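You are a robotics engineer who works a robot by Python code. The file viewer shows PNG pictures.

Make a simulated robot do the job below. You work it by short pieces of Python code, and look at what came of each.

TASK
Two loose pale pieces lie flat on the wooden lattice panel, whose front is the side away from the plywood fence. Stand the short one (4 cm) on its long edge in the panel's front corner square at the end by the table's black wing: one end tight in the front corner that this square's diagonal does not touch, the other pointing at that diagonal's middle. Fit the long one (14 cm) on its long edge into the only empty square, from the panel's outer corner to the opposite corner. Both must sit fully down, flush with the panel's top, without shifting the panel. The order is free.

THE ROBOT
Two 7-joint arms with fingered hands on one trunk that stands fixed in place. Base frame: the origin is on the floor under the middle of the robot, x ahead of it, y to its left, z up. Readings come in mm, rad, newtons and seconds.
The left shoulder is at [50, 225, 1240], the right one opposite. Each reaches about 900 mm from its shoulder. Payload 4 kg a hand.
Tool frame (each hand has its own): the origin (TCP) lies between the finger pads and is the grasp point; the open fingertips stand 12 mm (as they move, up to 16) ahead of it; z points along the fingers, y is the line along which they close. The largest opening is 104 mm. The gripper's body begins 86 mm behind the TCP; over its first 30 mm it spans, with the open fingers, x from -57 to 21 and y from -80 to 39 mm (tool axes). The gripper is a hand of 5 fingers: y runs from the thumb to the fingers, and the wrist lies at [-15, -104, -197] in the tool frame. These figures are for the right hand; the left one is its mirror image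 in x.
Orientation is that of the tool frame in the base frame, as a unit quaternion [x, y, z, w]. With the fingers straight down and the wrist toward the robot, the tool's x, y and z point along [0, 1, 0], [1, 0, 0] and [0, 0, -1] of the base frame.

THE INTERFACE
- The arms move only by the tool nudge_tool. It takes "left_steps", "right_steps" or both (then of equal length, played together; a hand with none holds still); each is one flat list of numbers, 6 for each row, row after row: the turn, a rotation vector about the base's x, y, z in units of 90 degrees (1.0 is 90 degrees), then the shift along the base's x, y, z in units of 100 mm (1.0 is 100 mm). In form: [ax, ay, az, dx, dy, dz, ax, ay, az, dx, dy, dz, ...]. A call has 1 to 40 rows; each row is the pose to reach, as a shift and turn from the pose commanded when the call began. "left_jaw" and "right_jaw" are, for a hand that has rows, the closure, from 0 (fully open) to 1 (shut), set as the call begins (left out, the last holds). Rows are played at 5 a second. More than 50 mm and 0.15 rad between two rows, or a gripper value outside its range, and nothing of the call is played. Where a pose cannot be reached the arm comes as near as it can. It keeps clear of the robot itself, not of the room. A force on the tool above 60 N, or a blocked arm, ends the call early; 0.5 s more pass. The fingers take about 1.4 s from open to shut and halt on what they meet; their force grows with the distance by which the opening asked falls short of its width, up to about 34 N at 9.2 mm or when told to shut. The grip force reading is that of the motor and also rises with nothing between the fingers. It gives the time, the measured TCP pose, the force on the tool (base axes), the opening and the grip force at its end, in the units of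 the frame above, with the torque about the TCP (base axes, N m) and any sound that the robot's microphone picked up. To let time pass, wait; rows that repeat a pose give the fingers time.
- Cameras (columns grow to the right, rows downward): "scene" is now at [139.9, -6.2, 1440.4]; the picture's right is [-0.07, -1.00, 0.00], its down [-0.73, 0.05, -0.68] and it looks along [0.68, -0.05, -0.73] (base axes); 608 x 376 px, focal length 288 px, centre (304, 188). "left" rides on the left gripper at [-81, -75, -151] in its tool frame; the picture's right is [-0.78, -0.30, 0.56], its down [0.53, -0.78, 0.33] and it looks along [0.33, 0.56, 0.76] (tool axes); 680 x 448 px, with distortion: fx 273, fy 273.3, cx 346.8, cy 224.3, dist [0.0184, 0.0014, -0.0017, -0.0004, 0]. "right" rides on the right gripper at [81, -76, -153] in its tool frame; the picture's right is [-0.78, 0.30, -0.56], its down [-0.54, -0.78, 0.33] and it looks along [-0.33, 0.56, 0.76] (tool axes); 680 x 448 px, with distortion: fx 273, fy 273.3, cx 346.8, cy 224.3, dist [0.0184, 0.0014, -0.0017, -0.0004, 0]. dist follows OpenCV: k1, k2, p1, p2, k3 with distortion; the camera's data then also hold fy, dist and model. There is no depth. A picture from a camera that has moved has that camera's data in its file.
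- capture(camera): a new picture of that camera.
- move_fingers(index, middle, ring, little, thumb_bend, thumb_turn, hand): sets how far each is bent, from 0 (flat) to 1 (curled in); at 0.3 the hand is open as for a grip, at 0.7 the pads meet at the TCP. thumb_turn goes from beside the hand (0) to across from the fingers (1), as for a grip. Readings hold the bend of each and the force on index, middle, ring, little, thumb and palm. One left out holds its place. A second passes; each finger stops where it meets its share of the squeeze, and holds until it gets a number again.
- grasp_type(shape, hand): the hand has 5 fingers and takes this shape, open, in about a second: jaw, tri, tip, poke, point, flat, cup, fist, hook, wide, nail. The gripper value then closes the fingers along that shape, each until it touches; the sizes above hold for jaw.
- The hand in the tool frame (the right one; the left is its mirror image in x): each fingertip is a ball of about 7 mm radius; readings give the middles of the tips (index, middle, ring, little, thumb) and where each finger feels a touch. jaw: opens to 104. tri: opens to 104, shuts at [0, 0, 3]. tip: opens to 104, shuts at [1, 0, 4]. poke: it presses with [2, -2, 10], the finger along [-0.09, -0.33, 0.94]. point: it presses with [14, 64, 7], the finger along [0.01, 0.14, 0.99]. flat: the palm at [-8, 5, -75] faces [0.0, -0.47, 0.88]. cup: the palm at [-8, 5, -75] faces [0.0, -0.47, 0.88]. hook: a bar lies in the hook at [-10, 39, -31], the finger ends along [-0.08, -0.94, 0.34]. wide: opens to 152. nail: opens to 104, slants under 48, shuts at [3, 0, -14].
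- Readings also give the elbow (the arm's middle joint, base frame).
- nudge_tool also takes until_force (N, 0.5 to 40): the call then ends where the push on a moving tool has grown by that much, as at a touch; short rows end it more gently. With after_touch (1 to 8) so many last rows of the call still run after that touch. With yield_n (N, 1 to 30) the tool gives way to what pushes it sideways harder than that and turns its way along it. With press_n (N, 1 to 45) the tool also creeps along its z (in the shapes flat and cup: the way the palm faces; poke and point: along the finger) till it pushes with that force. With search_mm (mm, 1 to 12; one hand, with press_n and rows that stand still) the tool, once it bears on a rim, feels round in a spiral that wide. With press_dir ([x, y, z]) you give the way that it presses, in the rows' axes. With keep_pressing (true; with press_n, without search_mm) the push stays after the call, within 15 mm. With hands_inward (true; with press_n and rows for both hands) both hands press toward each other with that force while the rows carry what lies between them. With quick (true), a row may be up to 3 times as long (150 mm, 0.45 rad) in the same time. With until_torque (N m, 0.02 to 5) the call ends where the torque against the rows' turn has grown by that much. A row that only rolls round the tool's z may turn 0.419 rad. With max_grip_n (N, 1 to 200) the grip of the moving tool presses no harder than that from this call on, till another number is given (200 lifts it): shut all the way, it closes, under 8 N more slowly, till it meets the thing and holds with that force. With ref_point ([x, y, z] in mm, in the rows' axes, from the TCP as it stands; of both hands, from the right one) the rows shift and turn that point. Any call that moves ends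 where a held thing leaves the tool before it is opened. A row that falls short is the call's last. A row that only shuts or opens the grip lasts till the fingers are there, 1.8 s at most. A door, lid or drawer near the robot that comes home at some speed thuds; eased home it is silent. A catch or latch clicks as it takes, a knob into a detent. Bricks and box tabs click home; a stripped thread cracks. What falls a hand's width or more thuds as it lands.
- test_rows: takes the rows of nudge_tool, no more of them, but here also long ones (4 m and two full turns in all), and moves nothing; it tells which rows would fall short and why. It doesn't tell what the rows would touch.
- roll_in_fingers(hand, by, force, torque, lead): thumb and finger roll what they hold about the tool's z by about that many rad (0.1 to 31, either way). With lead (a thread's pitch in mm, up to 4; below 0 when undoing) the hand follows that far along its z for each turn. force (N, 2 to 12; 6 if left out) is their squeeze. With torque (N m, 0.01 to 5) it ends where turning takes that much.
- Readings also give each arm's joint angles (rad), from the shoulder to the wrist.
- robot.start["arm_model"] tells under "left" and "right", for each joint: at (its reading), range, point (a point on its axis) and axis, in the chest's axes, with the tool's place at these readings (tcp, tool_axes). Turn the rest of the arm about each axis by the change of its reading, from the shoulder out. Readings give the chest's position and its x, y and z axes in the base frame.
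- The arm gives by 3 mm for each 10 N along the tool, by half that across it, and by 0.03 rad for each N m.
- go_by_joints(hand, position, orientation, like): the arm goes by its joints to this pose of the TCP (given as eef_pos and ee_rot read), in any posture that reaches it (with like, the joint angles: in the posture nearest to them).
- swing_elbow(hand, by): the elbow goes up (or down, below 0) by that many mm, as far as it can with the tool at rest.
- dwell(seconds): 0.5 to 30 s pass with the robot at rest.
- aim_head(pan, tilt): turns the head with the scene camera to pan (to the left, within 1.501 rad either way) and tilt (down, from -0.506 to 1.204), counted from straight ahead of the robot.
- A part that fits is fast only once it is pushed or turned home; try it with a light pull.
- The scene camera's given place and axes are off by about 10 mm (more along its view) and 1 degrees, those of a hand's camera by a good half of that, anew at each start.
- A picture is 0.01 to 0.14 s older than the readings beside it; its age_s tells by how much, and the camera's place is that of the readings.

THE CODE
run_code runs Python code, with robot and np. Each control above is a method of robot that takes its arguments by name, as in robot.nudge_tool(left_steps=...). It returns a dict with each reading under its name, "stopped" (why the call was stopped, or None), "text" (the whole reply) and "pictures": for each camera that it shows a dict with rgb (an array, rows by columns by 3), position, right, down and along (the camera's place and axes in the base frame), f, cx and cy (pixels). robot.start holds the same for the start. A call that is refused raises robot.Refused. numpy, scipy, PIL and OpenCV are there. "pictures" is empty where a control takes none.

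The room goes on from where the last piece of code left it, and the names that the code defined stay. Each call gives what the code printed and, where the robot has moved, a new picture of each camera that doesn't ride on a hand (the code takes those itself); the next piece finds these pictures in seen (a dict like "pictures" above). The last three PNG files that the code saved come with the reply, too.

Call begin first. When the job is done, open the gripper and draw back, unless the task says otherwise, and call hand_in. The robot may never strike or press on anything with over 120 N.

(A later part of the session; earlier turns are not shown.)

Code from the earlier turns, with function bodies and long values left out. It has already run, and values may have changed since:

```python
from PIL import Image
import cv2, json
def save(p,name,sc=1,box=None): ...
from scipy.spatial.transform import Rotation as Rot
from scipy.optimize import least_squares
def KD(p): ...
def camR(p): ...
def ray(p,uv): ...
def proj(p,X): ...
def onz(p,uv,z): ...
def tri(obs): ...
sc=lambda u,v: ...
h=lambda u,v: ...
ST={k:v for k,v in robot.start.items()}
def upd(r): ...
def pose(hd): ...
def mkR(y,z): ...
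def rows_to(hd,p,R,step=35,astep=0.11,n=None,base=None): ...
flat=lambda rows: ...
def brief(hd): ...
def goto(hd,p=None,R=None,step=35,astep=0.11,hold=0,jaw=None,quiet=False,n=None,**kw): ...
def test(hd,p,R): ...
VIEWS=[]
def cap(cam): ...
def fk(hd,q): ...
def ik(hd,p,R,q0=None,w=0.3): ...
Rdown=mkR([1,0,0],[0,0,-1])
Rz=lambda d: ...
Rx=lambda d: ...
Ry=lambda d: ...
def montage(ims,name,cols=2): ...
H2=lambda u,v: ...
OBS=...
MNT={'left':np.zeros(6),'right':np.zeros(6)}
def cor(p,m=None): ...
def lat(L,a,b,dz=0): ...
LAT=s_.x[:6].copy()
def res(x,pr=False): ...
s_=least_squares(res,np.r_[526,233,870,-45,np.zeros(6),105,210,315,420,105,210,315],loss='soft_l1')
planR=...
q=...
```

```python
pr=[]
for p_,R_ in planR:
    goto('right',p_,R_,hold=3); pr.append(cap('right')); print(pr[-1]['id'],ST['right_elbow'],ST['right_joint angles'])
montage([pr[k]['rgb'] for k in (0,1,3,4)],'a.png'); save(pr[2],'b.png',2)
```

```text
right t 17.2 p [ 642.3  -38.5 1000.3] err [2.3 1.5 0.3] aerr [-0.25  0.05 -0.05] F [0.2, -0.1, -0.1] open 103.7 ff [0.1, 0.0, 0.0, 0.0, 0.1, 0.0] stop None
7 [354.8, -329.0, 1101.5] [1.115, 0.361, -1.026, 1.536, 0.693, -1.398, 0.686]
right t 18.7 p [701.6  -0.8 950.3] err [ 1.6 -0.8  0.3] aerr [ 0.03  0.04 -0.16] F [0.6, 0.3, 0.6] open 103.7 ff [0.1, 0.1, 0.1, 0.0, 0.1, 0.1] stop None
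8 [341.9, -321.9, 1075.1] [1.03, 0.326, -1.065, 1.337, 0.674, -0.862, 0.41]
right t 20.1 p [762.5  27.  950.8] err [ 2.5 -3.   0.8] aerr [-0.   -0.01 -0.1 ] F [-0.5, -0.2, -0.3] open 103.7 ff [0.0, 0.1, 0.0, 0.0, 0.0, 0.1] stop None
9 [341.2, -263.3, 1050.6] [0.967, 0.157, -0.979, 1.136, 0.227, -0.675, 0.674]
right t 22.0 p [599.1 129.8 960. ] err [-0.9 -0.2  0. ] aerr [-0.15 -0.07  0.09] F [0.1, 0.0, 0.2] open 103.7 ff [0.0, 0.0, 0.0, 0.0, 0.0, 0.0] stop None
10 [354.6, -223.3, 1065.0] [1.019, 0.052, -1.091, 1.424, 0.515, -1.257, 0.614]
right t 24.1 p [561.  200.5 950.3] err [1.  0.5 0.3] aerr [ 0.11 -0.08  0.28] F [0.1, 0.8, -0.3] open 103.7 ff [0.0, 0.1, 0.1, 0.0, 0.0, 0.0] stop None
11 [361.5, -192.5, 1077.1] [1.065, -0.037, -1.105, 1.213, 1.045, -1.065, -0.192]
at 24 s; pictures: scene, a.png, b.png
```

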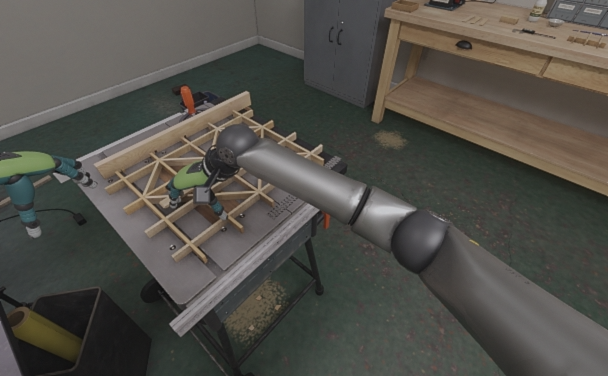

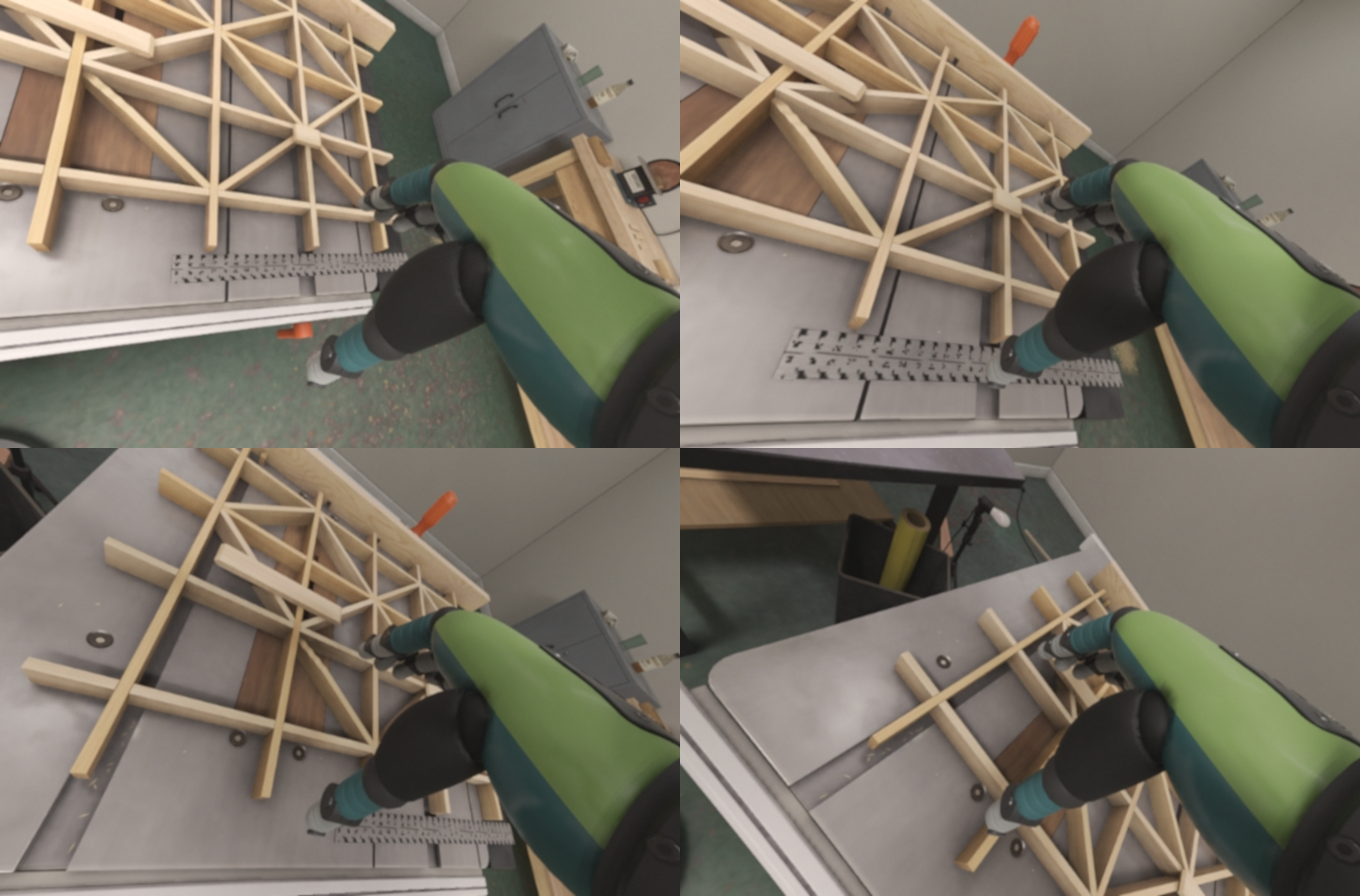

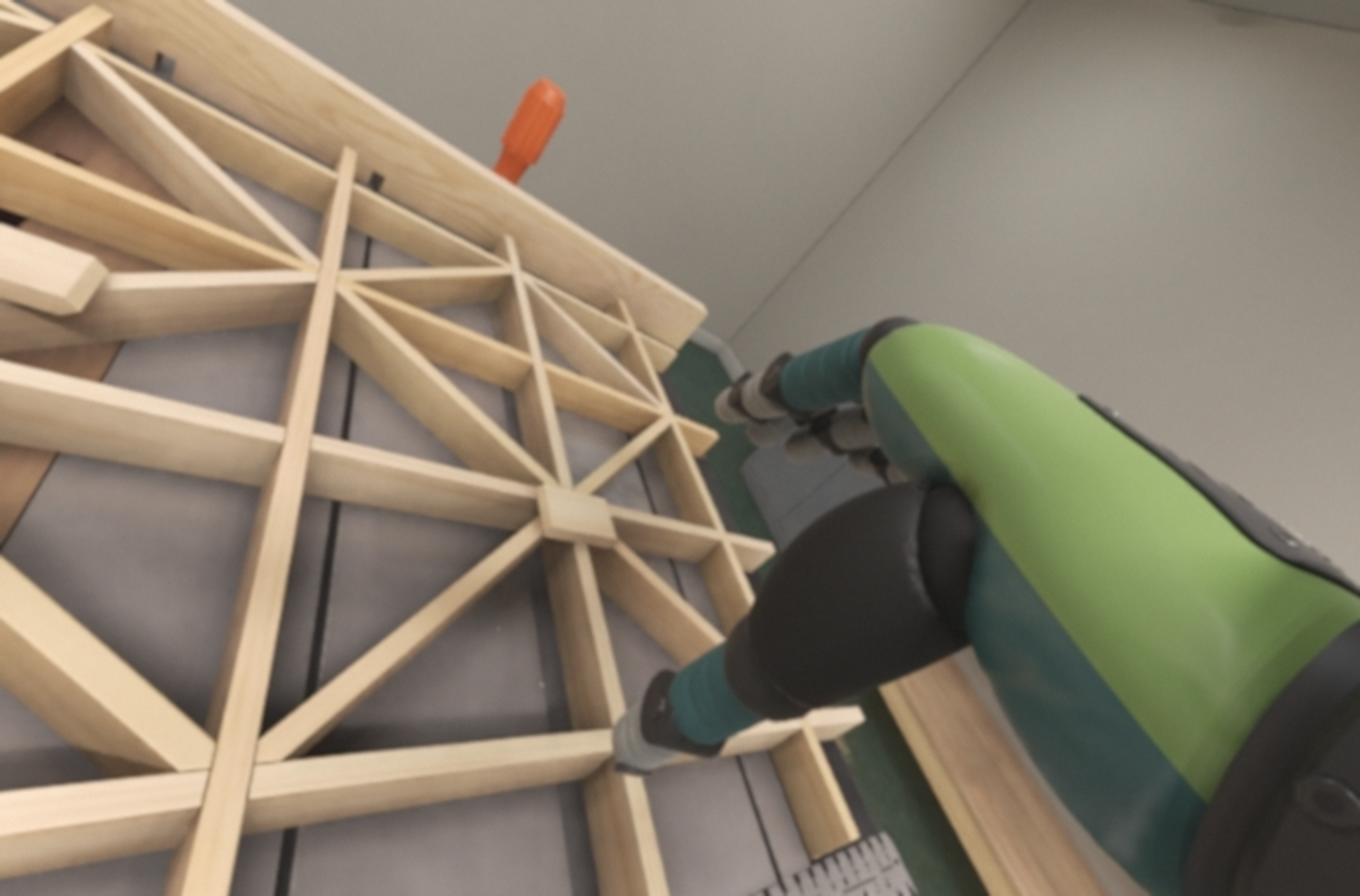

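```python
from scipy.ndimage import map_coordinates, gaussian_filter1d
OBSR={9:{(2,0):H2(232,766),(2,1):H2(297,436),(2,2):H2(329,275),(3,2):H2(536,364),(3,3):H2(517,270),(4,2):H2(668,413),(4,1):H2(724,537)},
10:{(0,0):(124,237),(1,0):(279,278),(0,1):(183,126),(1,1):(297,179)},
7:{(1,0):(52,171),(2,0):(214,193),(3,0):(310,207),(2,1):(216,100),(2,2):(218,30)}}
def res(m):
    out=[]
    for k,o in OBSR.items():
        c=cor(VIEWS[k],m)
        for (i,j),uv in o.items(): out+=list(proj(c,lat(LAT,i*LAT[4],j*LAT[5]))[0]-uv)
    return np.r_[out,m[:3]/8,m[3:]/15]
s_=least_squares(res,np.zeros(6),loss='soft_l1');print(s_.x,np.sqrt(np.mean(s_.fun**2)));MNT['right']=s_.x
polyL=np.array([(0,550),(110,520),(250,525),(370,415),(480,335),(550,330),(700,390),(700,440),(635,480),(600,495),(675,575),(800,685),(800,755),(690,740),(510,640),(420,790),(390,896),(0,896)])/2
polyR=np.array([(1360,580),(1080,380),(920,305),(860,315),(705,380),(705,430),(780,480),(810,510),(720,630),(600,700),(600,785),(730,770),(960,665),(1080,880),(1090,896),(1360,896)])/2
MASK={}
for n_,pl in(('left',polyL),('right',polyR)):
    m=np.ones((448,680),np.uint8);cv2.fillPoly(m,[pl.astype(np.int32)],0);m[:6]=0;m[-6:]=0;m[:,:6]=0;m[:,-6:]=0;MASK[n_]=cv2.erode(m,np.ones((7,7),np.uint8))
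def gray(p): return p['rgb'].astype(float)@np.array([.5,.4,.1])
# model: x=[ox,oy,oz,th,pu,pv,w, mL(6), mR(6)]
def samples():
    S=[]
    for j in range(4):
        for i in range(-1,5):
            for f in ([.3,.4,.5,.6,.7] if 0<=i<4 else ([.7,.8] if i<0 else [.2,.3])):
                for sg in(-1,1): S.append((i+f,j,0,sg))
    for i in range(5):
        for j in range(-1,3):
            for f in ([.3,.4,.5,.6,.7] if j>=0 else [.65,.8]):
                for sg in(-1,1): S.append((i,j+f,sg,0))
    S=np.array(S)
    keep=~((S[:,0]>0.0)&(S[:,0]<1.8)&(S[:,1]>1.05)&(S[:,1]<1.95))
    return S[keep]
SM=samples()
def pts(x,S,ex=0): return lat(x[:6],S[:,0]*x[4]+S[:,2]*(x[6]/2+ex),S[:,1]*x[5]+S[:,3]*(x[6]/2+ex))
def detect(c,x,rad,mask=None,g=None):
    P=pts(x,SM); front=((P-c['position'])@c['along'])>60
    S=SM[front]; P=P[front]; uv=proj(c,P)
    T=S.copy();T[:,0]+=np.abs(S[:,3])*.01;T[:,1]+=np.abs(S[:,2])*.01
    t=proj(c,pts(x,T))-uv;t/=np.linalg.norm(t,axis=1)[:,None];n=np.c_[-t[:,1],t[:,0]]
    o=proj(c,pts(x,S,1))-uv; sc_=(n*o).sum(1); n*=np.sign(sc_)[:,None]
    if g is None:g=gray(c)
    if mask is None: mask=MASK[c['cam']]
    out=[];d=np.arange(-rad-1,rad+1.01,.25)
    for k in range(len(S)):
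        u,v=uv[k]
        if not(0<=u<g.shape[1]-1 and 0<=v<g.shape[0]-1) or not mask[int(v),int(u)] or abs(sc_[k])*x[6]<4.0: continue
        pr_=np.mean([map_coordinates(g,[v+d*n[k,1]+a*t[k,1],u+d*n[k,0]+a*t[k,0]],order=1,mode='nearest') for a in(-2,-1,0,1,2)],0)
        gr=-gaussian_filter1d(pr_,2.5,order=1)*4; i=4+np.argmax(gr[4:-4])
        if gr[i]<3 or i in(4,len(d)-5): continue
        dd=d[i]+.25*.5*(gr[i-1]-gr[i+1])/(gr[i-1]-2*gr[i]+gr[i+1])
        out.append(np.r_[S[k],uv[k]+dd*n[k],n[k],gr[i]])
    return np.array(out)
X=np.r_[LAT,8,MNT['left'],MNT['right']]
ids=list(range(12))
for rad in(5,4,3,2,2):
    D={k:detect(cor(VIEWS[k],X[7:13] if VIEWS[k]['cam']=='left' else X[13:19]),X,rad) for k in ids}
    def res(x,sep=False):
        out=[]
        for k in ids:
            c=cor(VIEWS[k],x[7:13] if VIEWS[k]['cam']=='left' else x[13:19]);d=D[k]
            out.append(((proj(c,pts(x,d[:,:4]))-d[:,4:6])*d[:,6:8]).sum(1))
        if sep:return out
        return np.r_[np.concatenate(out),x[7:10]/8,x[10:13]/15,x[13:16]/8,x[16:19]/15]
    s_=least_squares(res,X,loss='soft_l1',f_scale=.4);X=s_.x
    print(X,np.median(np.abs(s_.fun)),len(s_.fun))
print([(len(e),round(np.median(np.abs(e)),2)) for e in res(X,True)])
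LAT=X[:7].copy();MNT['left']=X[7:13].copy();MNT['right']=X[13:19].copy()
```

```text
[-5.53  7.54  9.38 -0.52  0.11 -4.3 ] 1.8160764551575026
[517.66 228.7  882.13 -45.33 106.09 106.11   7.4   -1.09   2.58 -14.48  -2.57  -2.33  -2.42  -2.18   3.71   7.85  -5.7   -5.29  -1.55] 0.34515207258048025 1718
[517.69 228.73 882.21 -45.34 106.09 106.13   7.39  -1.23   2.46 -14.47  -2.79  -1.93  -2.17  -2.11   3.7    7.79  -5.59  -5.27  -1.42] 0.3501773675644202 1672
[517.69 228.73 882.22 -45.34 106.09 106.13   7.39  -1.25   2.45 -14.47  -2.81  -1.88  -2.19  -2.11   3.69   7.78  -5.61  -5.29  -1.43] 0.3507783502021513 1668
[517.69 228.72 882.23 -45.34 106.09 106.12   7.39  -1.24   2.44 -14.48  -2.85  -1.92  -2.22  -2.1    3.68   7.78  -5.6   -5.29  -1.46] 0.34985408762729664 1668
[517.69 228.72 882.24 -45.34 106.09 106.12   7.39  -1.23   2.43 -14.49  -2.87  -1.95  -2.24  -2.09   3.67   7.78  -5.6   -5.3   -1.47] 0.3496807701589566 1667
[(216, np.float64(0.37)), (155, np.float64(0.26)), (167, np.float64(0.45)), (74, np.float64(1.05)), (155, np.float64(0.72)), (118, np.float64(0.43)), (170, np.float64(0.26)), (132, np.float64(0.34)), (131, np.float64(0.68)), (121, np.float64(0.29)), (129, np.float64(0.13)), (87, np.float64(0.21))]
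at 24 s; pictures: none, as the robot has not moved
```

```python
def camx(k,x,freef=True):
    v=VIEWS[k]; L=v['cam']=='left'
    c=cor(v,x[7:13] if L else x[13:19])
    fi=x[19:22] if L else x[22:25]
    c['f']=c['f']*(1+fi[0]/1000);c['fy']=c['fy']*(1+fi[0]/1000);c['cx']+=fi[1];c['cy']+=fi[2]
    e=x[25+6*k:31+6*k]; tcp=v['poses'][v['cam']][0]; Re=Rot.from_rotvec(e[3:]/1000)
    c['position']=tcp+e[:3]+Re.apply(c['position']-tcp)
    for n_ in('right','down','along'):c[n_]=Re.apply(c[n_])
    return c
for sf in (0.01,20):
  X2=np.r_[X,np.zeros(6+6*12)]
  for rad in(3,2):
    D={k:detect(camx(k,X2),X2,rad) for k in ids}
    def res(x,sep=False):
        out=[]
        for k in ids:
            d=D[k];out.append(((proj(camx(k,x),pts(x,d[:,:4]))-d[:,4:6])*d[:,6:8]).sum(1))
        if sep:return out
        e=x[25:].reshape(-1,6)
        return np.r_[np.concatenate(out),x[7:10]/8,x[10:13]/15,x[13:16]/8,x[16:19]/15,x[19:25]/np.array([1,.2,.2,1,.2,.2])/sf,(e[:,:3]/1).ravel(),(e[:,3:]/4).ravel()]
    s_=least_squares(res,X2,loss='soft_l1',f_scale=.5);X2=s_.x
  print(X2[:25],s_.cost);print(X2[25:].reshape(-1,6))
  print([(len(e),float(round(np.median(np.abs(e)),2))) for e in res(X2,True)])
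  if sf<1:X2a=X2.copy()
```

```text
[518.09 228.31 882.89 -45.44 105.97 106.07   7.34  -1.32   2.34 -14.67  -0.11  -0.95  -1.78  -1.57   3.83   7.78  -6.11  -4.55   0.02  -0.    -0.
  -0.     0.    -0.    -0.  ] 22.208998684672192
[[-0.7  -0.41 -0.08  1.14  0.49  1.23]
 [-0.05 -0.19 -0.38 -0.75 -1.39 -0.66]
 [ 1.07  0.02  0.58 -0.69 -0.02 -0.37]
 [-0.31  0.07 -0.19  0.02  1.07 -0.33]
 [ 0.5   0.56  0.57 -0.05 -0.38 -0.25]
 [-0.3  -0.4  -0.28  0.71  0.75 -0.04]
 [ 0.27  0.36  0.1   1.09 -0.36  0.84]
 [ 0.15 -0.21 -0.11 -0.8  -0.19 -0.01]
 [-0.32  0.42 -0.56 -0.24 -0.06  1.81]
 [ 0.1  -0.04  0.4   0.9   0.9   1.33]
 [-0.34 -0.1   0.24  0.6  -0.8  -1.09]
 [ 0.27  0.05 -0.09 -0.93 -0.42 -1.13]]
[(214, 0.08), (156, 0.1), (167, 0.09), (71, 0.06), (157, 0.09), (118, 0.1), (169, 0.09), (131, 0.11), (129, 0.1), (122, 0.13), (128, 0.1), (87, 0.11)]
[518.03 228.36 882.96 -45.44 105.98 106.05   7.34  -1.29   2.25 -14.77   1.42  -1.97  -1.87  -1.76   3.58   7.23  -4.35  -3.34  -0.06  -0.79  -0.2
  -0.57   1.66   0.13  -0.72] 20.54680699116526
[[-0.67 -0.46 -0.06  1.71  0.79  1.47]
 [-0.05 -0.14 -0.37 -0.65 -0.79 -0.47]
 [ 1.12  0.01  0.49 -0.45  0.42 -0.25]
 [-0.34  0.08 -0.16 -0.33  1.74 -0.76]
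 [ 0.48  0.59  0.55 -0.06 -0.95 -0.26]
 [-0.33 -0.38 -0.26  0.48 -0.04 -0.42]
 [ 0.28  0.33  0.05  1.47 -0.09  1.23]
 [ 0.12 -0.12 -0.12 -1.19 -0.3  -0.17]
 [-0.24  0.42 -0.67 -0.24 -0.16  1.94]
 [ 0.14 -0.12  0.37  0.91  0.9   1.49]
 [-0.33 -0.09  0.17  0.54 -0.83 -1.16]
 [ 0.21  0.02  0.03 -0.84 -0.12 -0.97]]
[(212, 0.07), (156, 0.08), (167, 0.09), (70, 0.06), (157, 0.09), (118, 0.1), (169, 0.08), (131, 0.12), (129, 0.09), (122, 0.12), (128, 0.11), (87, 0.11)]
at 24 s; pictures: none, as the robot has not moved
```

```python
LAT=X2a[:7].copy();MNT['left']=X2a[7:13].copy();MNT['right']=X2a[13:19].copy()
CV={k:camx(k,X2a) for k in ids}
def pert(c,e,tcp):
    c=dict(c);Re=Rot.from_rotvec(e[3:]/1000)
    c['position']=tcp+e[:3]+Re.apply(c['position']-tcp)
    for n_ in('right','down','along'):c[n_]=Re.apply(c[n_])
    return c
def loc(p,mask=None,pr=True):
    c0=cor(p);tcp=p['poses'][p['cam']][0];e=np.zeros(6)
    for rad in(3,2):
        d=detect(pert(c0,e,tcp),LAT,rad,mask)
        if len(d)<15: print('few edges');return c0
        f=lambda e:np.r_[((proj(pert(c0,e,tcp),pts(LAT,d[:,:4]))-d[:,4:6])*d[:,6:8]).sum(1),e[:3]/1.5,e[3:]/4]
        s_=least_squares(f,e,loss='cauchy',f_scale=.4);e=s_.x
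    if pr:print('loc',p['id'],e,len(d),round(np.median(np.abs(s_.fun)),2))
    c=pert(c0,e,tcp);c['e']=e;c['tcp']=(tcp+e[:3],Rot.from_rotvec(e[3:]/1000)*p['poses'][p['cam']][1]);CV[p['id']]=c;return c
def rect(c,a0,a1,b0,b1,dz=0,s=4):
    a,b=np.meshgrid(np.arange(a0,a1,1/s),np.arange(b1,b0,-1/s))
    uv=proj(c,lat(LAT,a.ravel(),b.ravel(),np.full(a.size,float(dz)))).reshape(*a.shape,2).astype(np.float32)
    return cv2.remap(c['rgb'],uv[...,0],uv[...,1],cv2.INTER_CUBIC)
def crop(c,P,half=40,s=8,lines=None,dots=None):
    u,v=np.round(proj(c,P)[0]).astype(int); 
    M=np.array([[s,0,-(u-half)*s],[0,s,-(v-half)*s]],float)
    im=cv2.warpAffine(c['rgb'],M,(2*half*s,2*half*s),flags=cv2.INTER_CUBIC)
    T=lambda Q:((proj(c,Q)-[u-half,v-half])*s)
    for a,b in(lines or []):
        q=T(np.linspace(a,b,8)); cv2.polylines(im,[np.round(q*16).astype(np.int32)],False,(0,90,255),1,cv2.LINE_AA,4)
    for a in(dots if dots is not None else []):
        q=T(a)[0];cv2.circle(im,(int(q[0]),int(q[1])),3,(255,0,0),-1)
    return im
montage([rect(CV[k],-10,190,100,190,7) for k in(0,1,2,6,10,8)],'a.png')
montage([crop(CV[k],lat(LAT,318,106,3),28,8) for k in(0,4,5,7,8,9)],'b.png',3)
```

```text
at 24 s; pictures: a.png, b.png
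```

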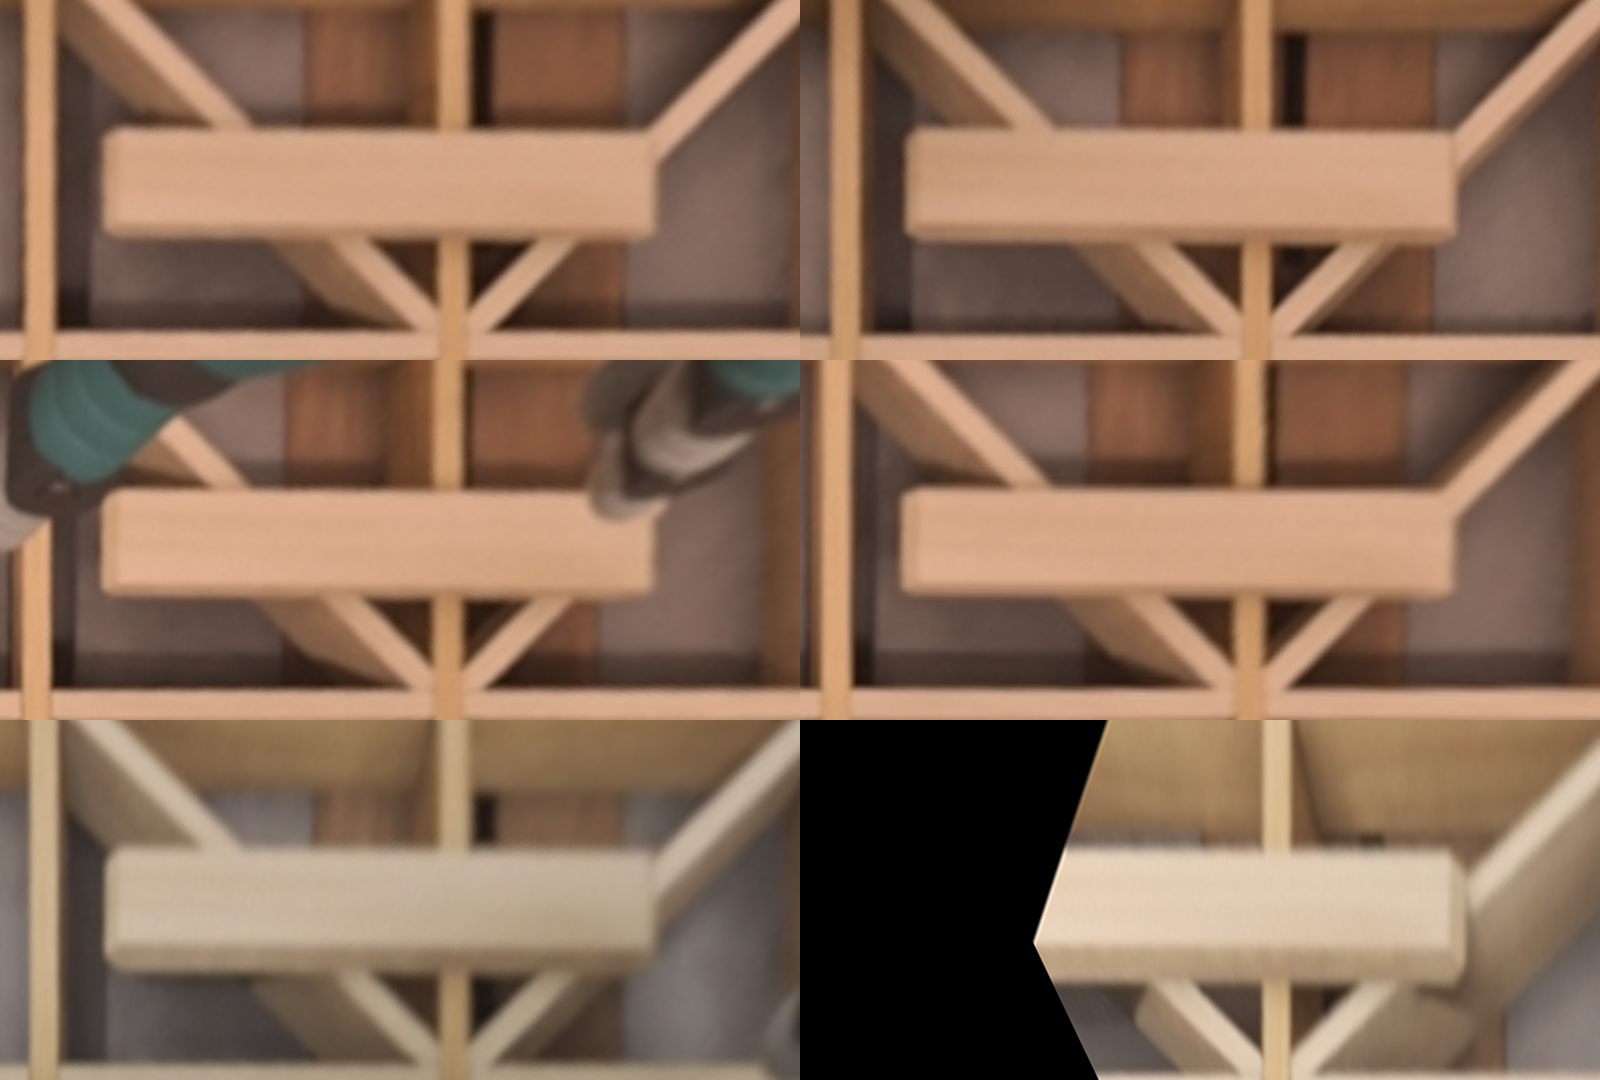

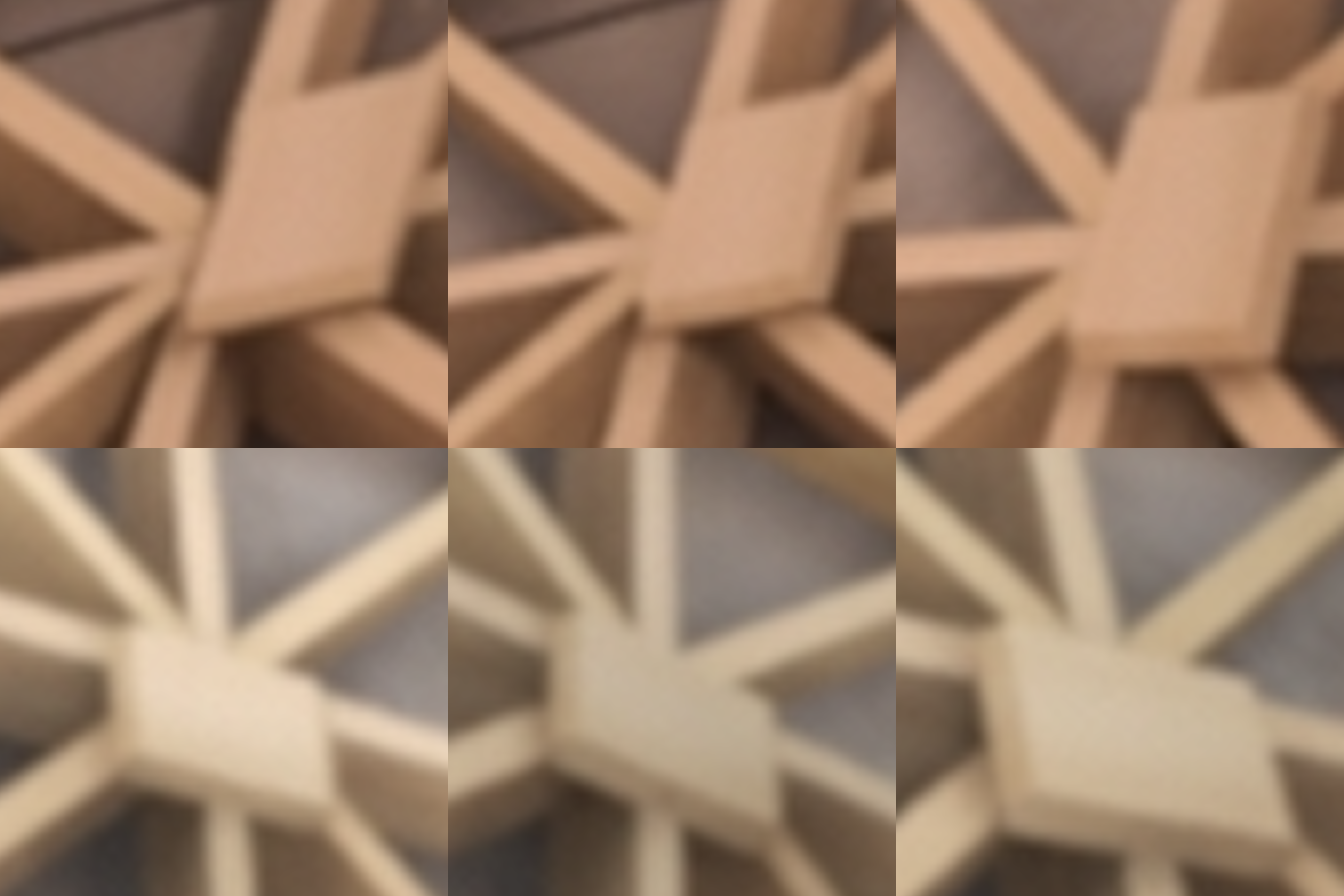

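```python
def piece_lines(c,R,Ln,W=26,T=7):
    # local x: length, y: thickness, z: width(height when standing)
    h=Ln/2;t=T/2
    poly=[(-h,0),(-h+t,t),(h-t,t),(h,0),(h-t,-t),(-h+t,-t)]
    L=[]
    for i in range(6):
        a,b=poly[i],poly[(i+1)%6]
        for z in(-W/2,W/2):L.append((np.r_[a,z],np.r_[b,z]))
        L.append((np.r_[a,-W/2],np.r_[a,W/2]))
    return [(c+R.apply(a),c+R.apply(b)) for a,b in L]
th=np.radians(LAT[3]);U=np.array([np.cos(th),np.sin(th),0]);V=np.array([-np.sin(th),np.cos(th),0]);Z=np.array([0,0,1.])
def frame(x,y): 
    return Rot.from_matrix(np.array([x,y,np.cross(x,y)]).T)
def grid(im,a0,a1,b0,b1,s,st=10):
    im=im.copy()
    for a in np.arange(np.ceil(a0/st)*st,a1,st):
        for b in np.arange(np.ceil(b0/st)*st,b1,st): cv2.circle(im,(int((a-a0)*s),int((b1-b)*s)),1,(0,0,255),-1)
        cv2.putText(im,'%d'%a,(int((a-a0)*s)-10,12),0,.4,(255,255,255))
    for b in np.arange(np.ceil(b0/st)*st,b1,st):cv2.putText(im,'%d'%b,(2,int((b1-b)*s)+4),0,.4,(255,255,255))
    return im
bx=(285,355,70,130)
montage([grid(rect(CV[k],*bx,7,7),*bx,7) for k in(0,4,5,7,8,9)],'a.png',3)
ims=[]
for k,(a,b,du) in [(10,(0,-55,0)),(5,(318,-55,0)),(2,(-55,0,0)),(10,(106,-55,0)),(7,(212,-55,0)),(4,(212,-55,0))]:
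    ims.append(crop(CV[k],lat(LAT,a,b,-10),28,8,lines=[(lat(LAT,a+s1,b+s2,-26),lat(LAT,a+s1+(60 if b==0 else 0),b+s2+(60 if b else 0),-26)) for s1,s2 in([(3.5,0),(-3.5,0)] if b else [(0,3.5),(0,-3.5)])]))
montage(ims,'b.png',3)
```

```text
at 24 s; pictures: a.png, b.png
```

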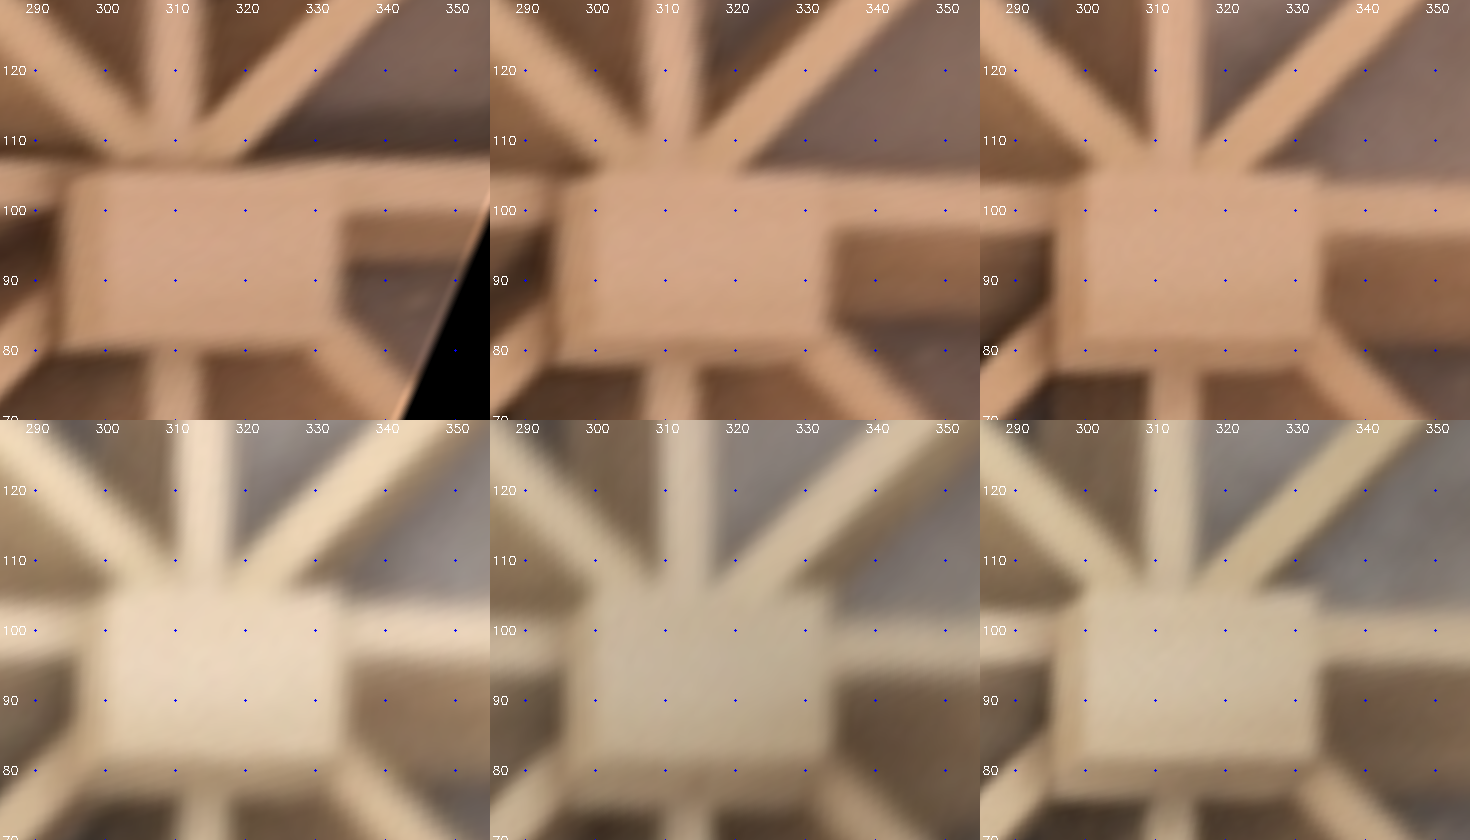

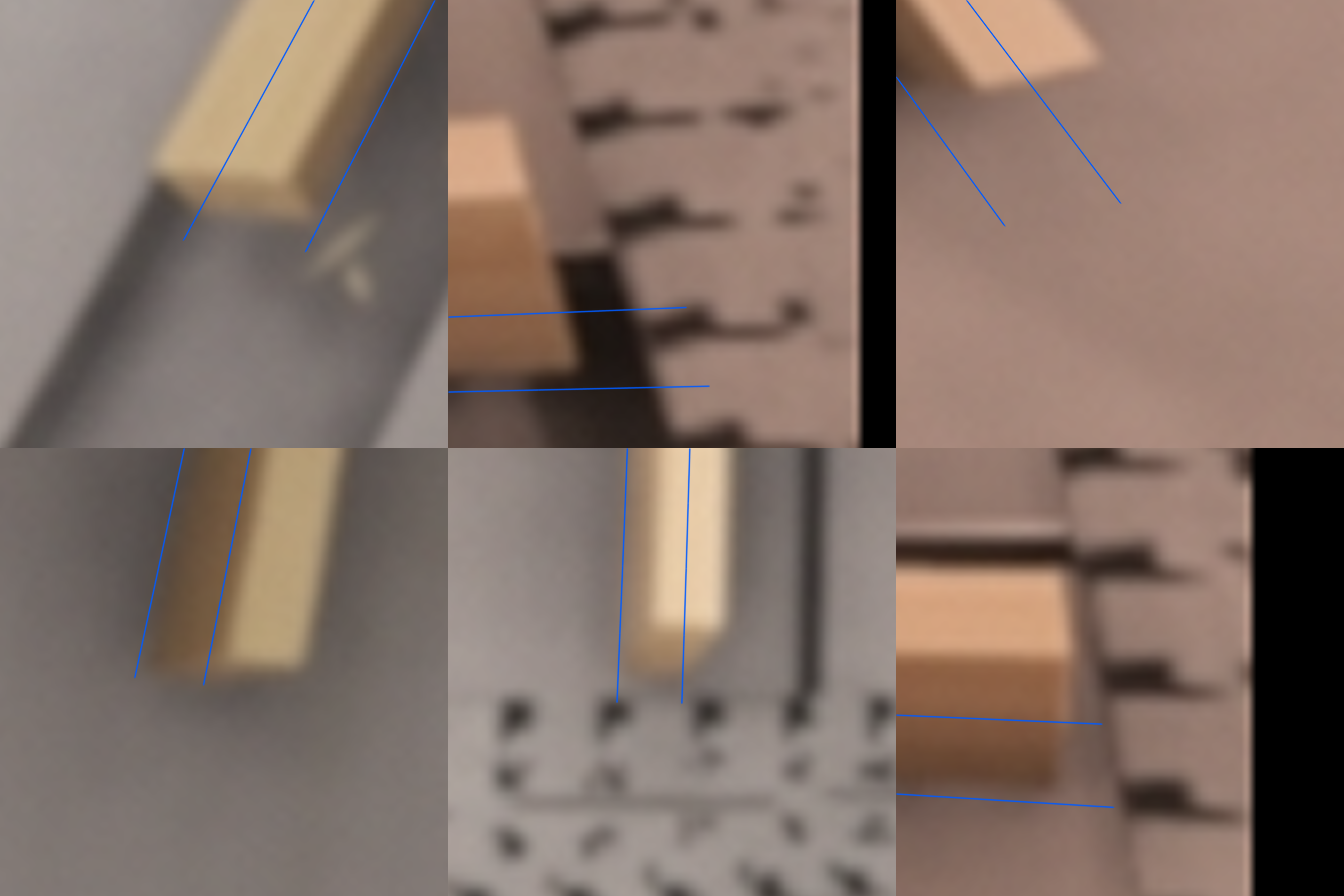

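```python
goto('right',[480,-120,1080],Rz(60)*Rdown,hold=1)
def shape(hd,s): upd(robot.grasp_type(shape=s,hand=hd))
def jaw(hd,j,n=3,**kw): return goto(hd,jaw=j,hold=n-1,quiet=True,**kw)
TIPS={}
ims=[]
for sh in('tip','nail','tri'):
    shape('right',sh)
    for j in(0,.5,.65,.75,.85,.93):
        jaw('right',j,5); TIPS[sh,j]=np.array(ST['right_fingertips'])
        print(sh,j,ST['right_opening'],ST['right_fingertips'],ST['right_bend'])
        if j==.75: ims.append(cap('right')['rgb']); ims.append(cap('scene')['rgb'])
montage(ims,'a.png')
```

```text
right t 26.8 p [ 483.  -122.  1078.8] err [ 3.  -2.  -1.2] aerr [-0.03 -0.11 -0.02] F [0.2, 0.4, -0.6] open 103.7 ff [0.0, 0.0, 0.0, 0.0, 0.1, 0.0] stop None
tip 0 97.5 [[0.3, 58.1, 2.6], [-9.1, -3.7, -47.1], [-25.3, -7.4, -55.5], [-36.6, -8.5, -60.4], [0.7, -59.9, 1.9]] [0.31, 0.93, 0.95, 0.96, 0.3, 0.97]
tip 0.5 51.4 [[-0.1, 33.0, 4.0], [-9.1, -3.7, -47.1], [-25.3, -7.4, -55.5], [-36.8, -9.3, -60.7], [0.3, -33.8, 3.1]] [0.5, 0.93, 0.95, 0.96, 0.5, 1.0]
tip 0.65 36.6 [[1.0, 25.6, 4.0], [-9.1, -3.7, -47.1], [-25.3, -7.4, -55.5], [-35.6, -7.7, -61.9], [0.0, -25.8, 2.9]] [0.56, 0.93, 0.95, 0.96, 0.56, 1.0]
tip 0.75 24.4 [[0.2, 20.0, 4.3], [-9.3, -4.0, -47.2], [-25.3, -7.4, -55.5], [-37.2, -8.2, -62.1], [-0.3, -21.2, 2.9]] [0.6, 0.93, 0.95, 0.96, 0.62, 1.0]
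tip 0.85 14.1 [[0.1, 14.8, 4.3], [-9.6, -3.2, -46.5], [-25.5, -7.1, -56.7], [-35.9, -8.0, -62.1], [0.5, -15.5, 3.5]] [0.63, 0.93, 0.95, 0.96, 0.64, 1.0]
tip 0.93 7.1 [[0.1, 10.9, 4.1], [-9.6, -3.2, -46.5], [-25.5, -7.1, -56.7], [-37.2, -8.3, -61.9], [0.9, -10.8, 2.5]] [0.66, 0.93, 0.95, 0.96, 0.67, 1.0]
nail 0 96.3 [[-0.4, 56.8, 3.1], [-9.6, -3.2, -46.5], [-25.5, -7.1, -56.7], [-37.2, -8.3, -61.9], [-0.4, -58.2, 1.9]] [0.32, 0.93, 0.95, 0.96, 0.33, 0.98]
nail 0.5 52.1 [[-0.2, 32.8, -11.1], [-9.4, -4.1, -46.7], [-24.7, -6.9, -55.0], [-35.4, -7.7, -61.5], [0.2, -33.2, -11.8]] [0.56, 0.93, 0.95, 0.96, 0.38, 1.0]
nail 0.65 36.2 [[2.3, 25.1, -14.6], [-9.4, -4.1, -46.7], [-24.7, -6.9, -55.0], [-36.8, -7.9, -62.0], [1.5, -26.1, -15.8]] [0.67, 0.93, 0.95, 0.96, 0.46, 1.0]
nail 0.75 25.6 [[2.2, 20.0, -14.3], [-9.4, -4.1, -46.7], [-24.9, -7.4, -56.1], [-35.4, -7.4, -61.8], [1.5, -20.5, -15.6]] [0.71, 0.93, 0.95, 0.96, 0.5, 1.0]
nail 0.85 15.0 [[3.4, 15.0, -14.1], [-9.4, -4.1, -46.7], [-24.9, -7.4, -56.1], [-37.1, -8.1, -62.0], [3.2, -13.9, -15.9]] [0.73, 0.93, 0.95, 0.96, 0.5, 1.0]
nail 0.93 7.2 [[2.9, 11.1, -13.1], [-7.1, -3.3, -47.9], [-24.9, -7.4, -56.1], [-36.1, -7.9, -61.8], [2.4, -10.6, -15.1]] [0.74, 0.93, 0.95, 0.96, 0.5, 1.0]
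tri 0 95.6 [[8.9, 58.7, 2.2], [-9.1, 59.2, 3.6], [-24.9, -7.4, -56.1], [-36.1, -7.9, -61.8], [-0.6, -58.4, 2.4]] [0.31, 0.3, 0.95, 0.96, 0.34, 0.97]
tri 0.5 52.0 [[9.0, 33.0, 3.9], [-9.1, 32.9, 4.2], [-25.0, -7.3, -54.2], [-36.8, -7.9, -61.0], [0.6, -34.4, 1.8]] [0.5, 0.5, 0.95, 0.96, 0.5, 1.0]
tri 0.65 35.7 [[9.8, 24.6, 3.9], [-8.3, 25.3, 3.8], [-24.3, -7.0, -56.4], [-36.2, -7.4, -62.2], [-0.5, -26.4, 3.2]] [0.56, 0.56, 0.95, 0.96, 0.57, 1.0]
tri 0.75 27.2 [[9.3, 20.2, 4.2], [-9.0, 19.9, 4.2], [-24.3, -7.0, -56.4], [-36.2, -7.4, -62.2], [0.0, -20.7, 3.0]] [0.6, 0.6, 0.95, 0.96, 0.6, 1.0]
tri 0.85 15.3 [[9.0, 14.3, 4.0], [-9.5, 14.4, 3.9], [-24.6, -7.3, -55.6], [-36.2, -7.4, -62.2], [-0.2, -16.6, 2.4]] [0.64, 0.65, 0.95, 0.96, 0.64, 1.0]
tri 0.93 8.3 [[9.0, 11.4, 4.2], [-9.0, 11.6, 4.2], [-25.0, -6.6, -55.8], [-36.9, -8.1, -62.4], [0.3, -12.7, 3.2]] [0.67, 0.67, 0.95, 0.96, 0.67, 1.0]
at 60 s; pictures: scene, a.png
```

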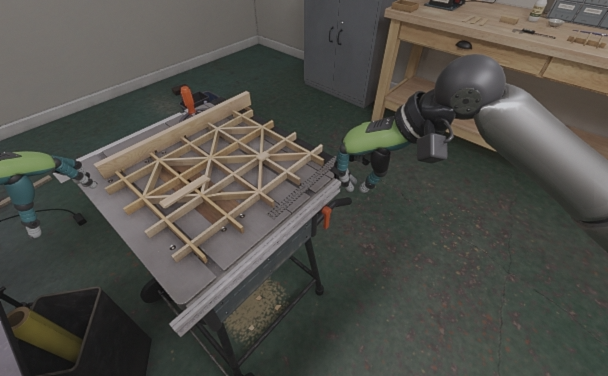

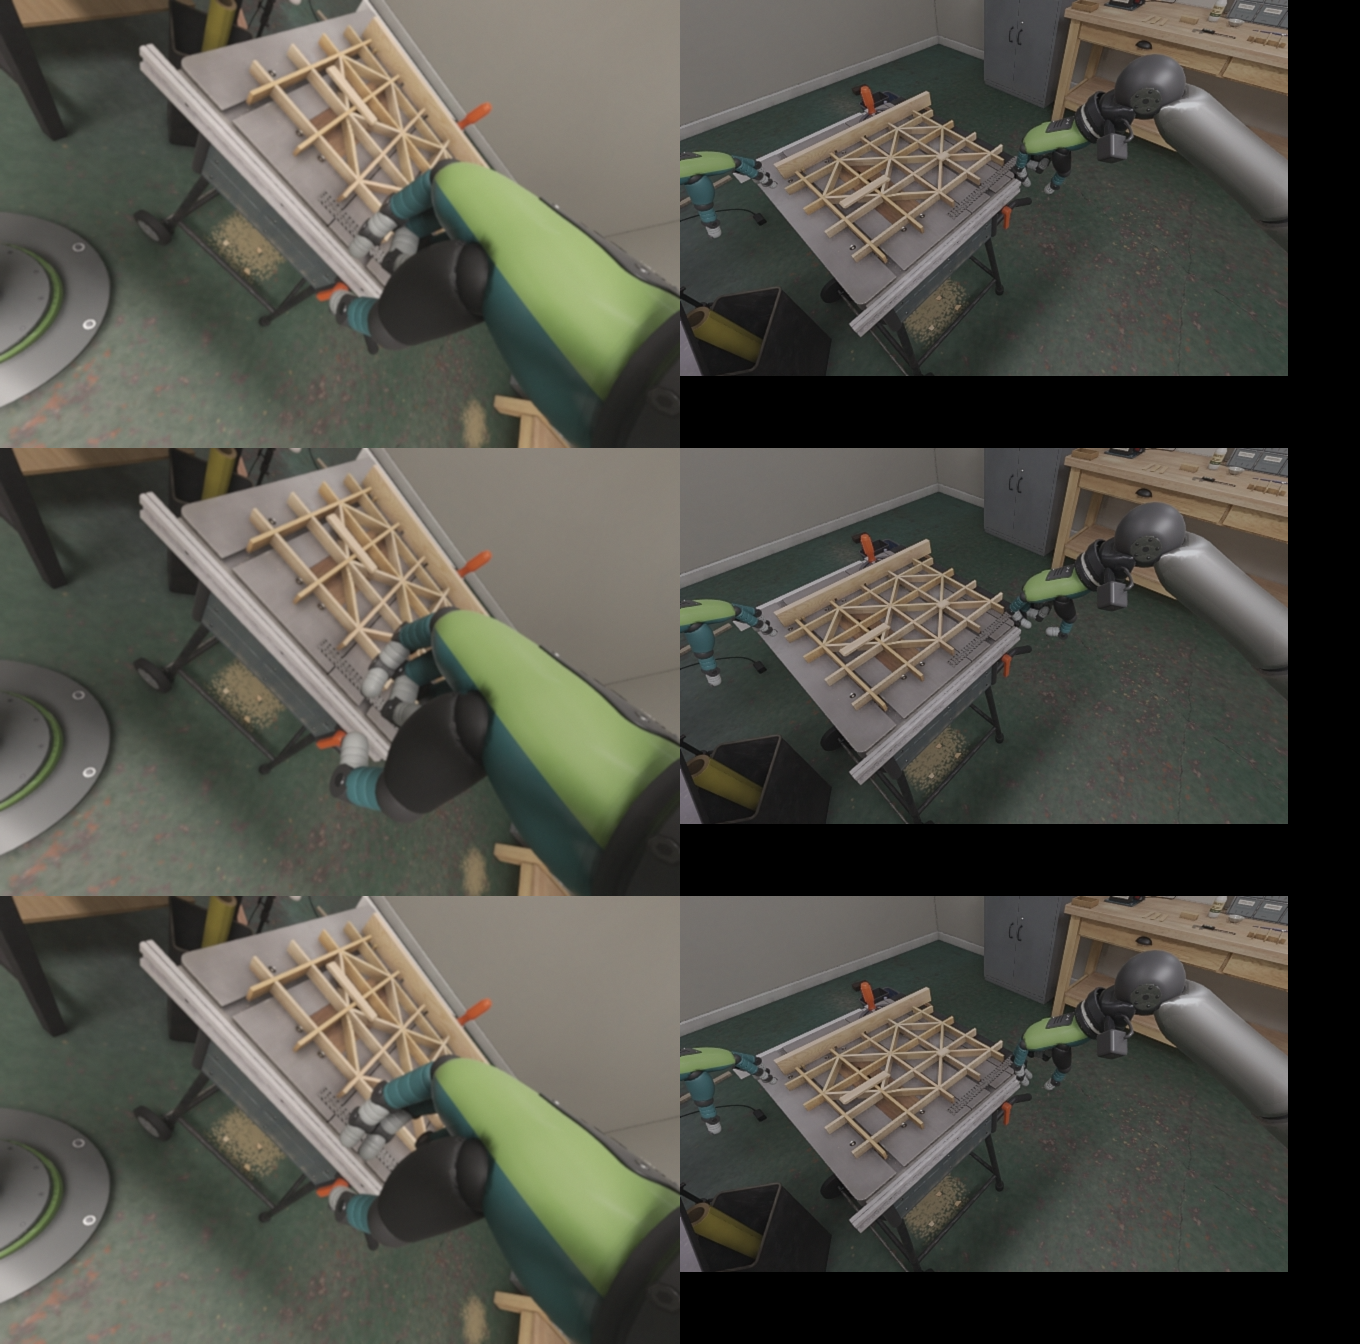

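```python
shape('right','tip'); jaw('right',.93,5); pt=cap('right'); print(ST['right_fingertips'])
def rectP(c,O,ex,ey,a0,a1,b0,b1,s=5,st=10):
    a,b=np.meshgrid(np.arange(a0,a1,1/s),np.arange(b1,b0,-1/s))
    P=O+np.outer(a.ravel(),ex)+np.outer(b.ravel(),ey)
    uv=proj(c,P).reshape(*a.shape,2).astype(np.float32)
    return grid(cv2.remap(c['rgb'],uv[...,0],uv[...,1],cv2.INTER_CUBIC),a0,a1,b0,b1,s,st)
c=cor(pt);p_,R_=pt['poses']['right'];M=R_.as_matrix()
im=rectP(c,p_,M[:,1],-M[:,2],-70,70,-25,80,7)
for t_ in(0,4):
    y,z=ST['right_fingertips'][t_][1:];cv2.circle(im,(int((y+70)*7),int((80+z)*7)),49,(255,0,0),1)
Image.fromarray(im).save('a.png')
# piece frame for hand-over: X (length), W (width), N (face normal that was up)
def relA(t): t=np.radians(t); return mkR([0,1,0],[np.sin(t),0,-np.cos(t)])
def relB(t,side=1): t=np.radians(t); return mkR([0,0,1],[-np.sin(t),-side*np.cos(t),0])
qL0=np.array([0.7,0.6,-0.5,1.7,0.6,-1.2,0.5]);qR0=np.array([0.9,0.4,-0.8,1.6,0.7,-1.1,0.4])
def body(hd,p,R):
    sg=1 if hd=='right' else -1
    return p+R.apply(np.array([[sg*81,-76,-153],[-15*sg,-104,-197],[-20*sg,-20,-100]]))
HP=np.array([520,85,1000.])
out=[]
rng=np.random.default_rng(0)
for Rw in Rot.random(4000,random_state=1):
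    RA=Rw*relA(22);RB=Rw*relB(20)
    bA=body('left',HP,RA);bB=body('right',HP,RB)
    if bA[1,1]<HP[1]+60 or bB[1,1]>HP[1]-60 or min(bA[:,2].min(),bB[:,2].min())<960: continue
    qa,ea,ma=ik('left',HP,RA,qL0);qb,eb,mb=ik('right',HP,RB,qR0)
    if ea<1 and eb<1: out.append((min(ma,mb),Rw,qa,qb))
out.sort(key=lambda o:-o[0])
print(len(out))
for o in out[:8]: print(round(o[0],2),o[1].as_matrix().T.round(2).tolist(),o[2],o[3])
```

```text
[[0.8, 10.8, 4.2], [-9.1, -4.5, -47.1], [-24.9, -7.4, -55.2], [-36.9, -8.1, -62.4], [0.0, -10.6, 3.3]]
102
0.51 [[-0.86, -0.49, -0.14], [0.16, -0.53, 0.83], [-0.48, 0.69, 0.54]] [ 0.33  0.14  0.09  1.61  1.69 -1.45 -1.13] [ 0.66  0.11 -0.47  1.44  1.6  -1.41 -1.53]
0.5 [[-0.77, -0.48, -0.41], [-0.1, -0.54, 0.83], [-0.62, 0.69, 0.37]] [ 0.31  0.1   0.13  1.62  1.72 -1.49 -1.45] [ 0.63  0.18 -0.53  1.58  1.56 -1.28 -1.74]
0.5 [[-0.9, -0.44, 0.05], [0.3, -0.51, 0.81], [-0.33, 0.74, 0.59]] [ 0.37  0.14  0.09  1.54  1.71 -1.49 -0.96] [ 0.68  0.1  -0.47  1.41  1.6  -1.42 -1.34]
0.49 [[-0.87, -0.37, -0.33], [0.02, -0.69, 0.73], [-0.49, 0.63, 0.6]] [ 0.4   0.23 -0.02  1.62  1.66 -1.49 -1.19] [ 0.52  0.09 -0.38  1.52  1.63 -1.3  -1.71]
0.46 [[-0.56, -0.59, -0.58], [-0.22, -0.58, 0.79], [-0.8, 0.57, 0.2]] [ 0.2   0.06  0.15  1.73  1.69 -1.38 -1.71] [ 0.64  0.17 -0.53  1.55  1.58 -1.37 -2.05]
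0.45 [[-0.91, -0.39, -0.11], [0.21, -0.68, 0.7], [-0.35, 0.62, 0.7]] [ 0.43  0.24 -0.04  1.59  1.65 -1.48 -0.95] [ 0.56  0.05 -0.34  1.43  1.65 -1.37 -1.53]
0.44 [[-0.53, -0.51, -0.68], [-0.11, -0.75, 0.66], [-0.84, 0.43, 0.34]] [ 0.18  0.28 -0.04  1.9   1.56 -1.12 -1.52] [ 0.58  0.04 -0.34  1.39  1.68 -1.55 -2.26]
0.44 [[-0.88, -0.46, -0.09], [0.26, -0.64, 0.72], [-0.39, 0.61, 0.69]] [ 0.38  0.24 -0.02  1.64  1.63 -1.41 -0.93] [ 0.61  0.04 -0.35  1.37  1.66 -1.45 -1.54]
at 64 s; pictures: scene, a.png
```

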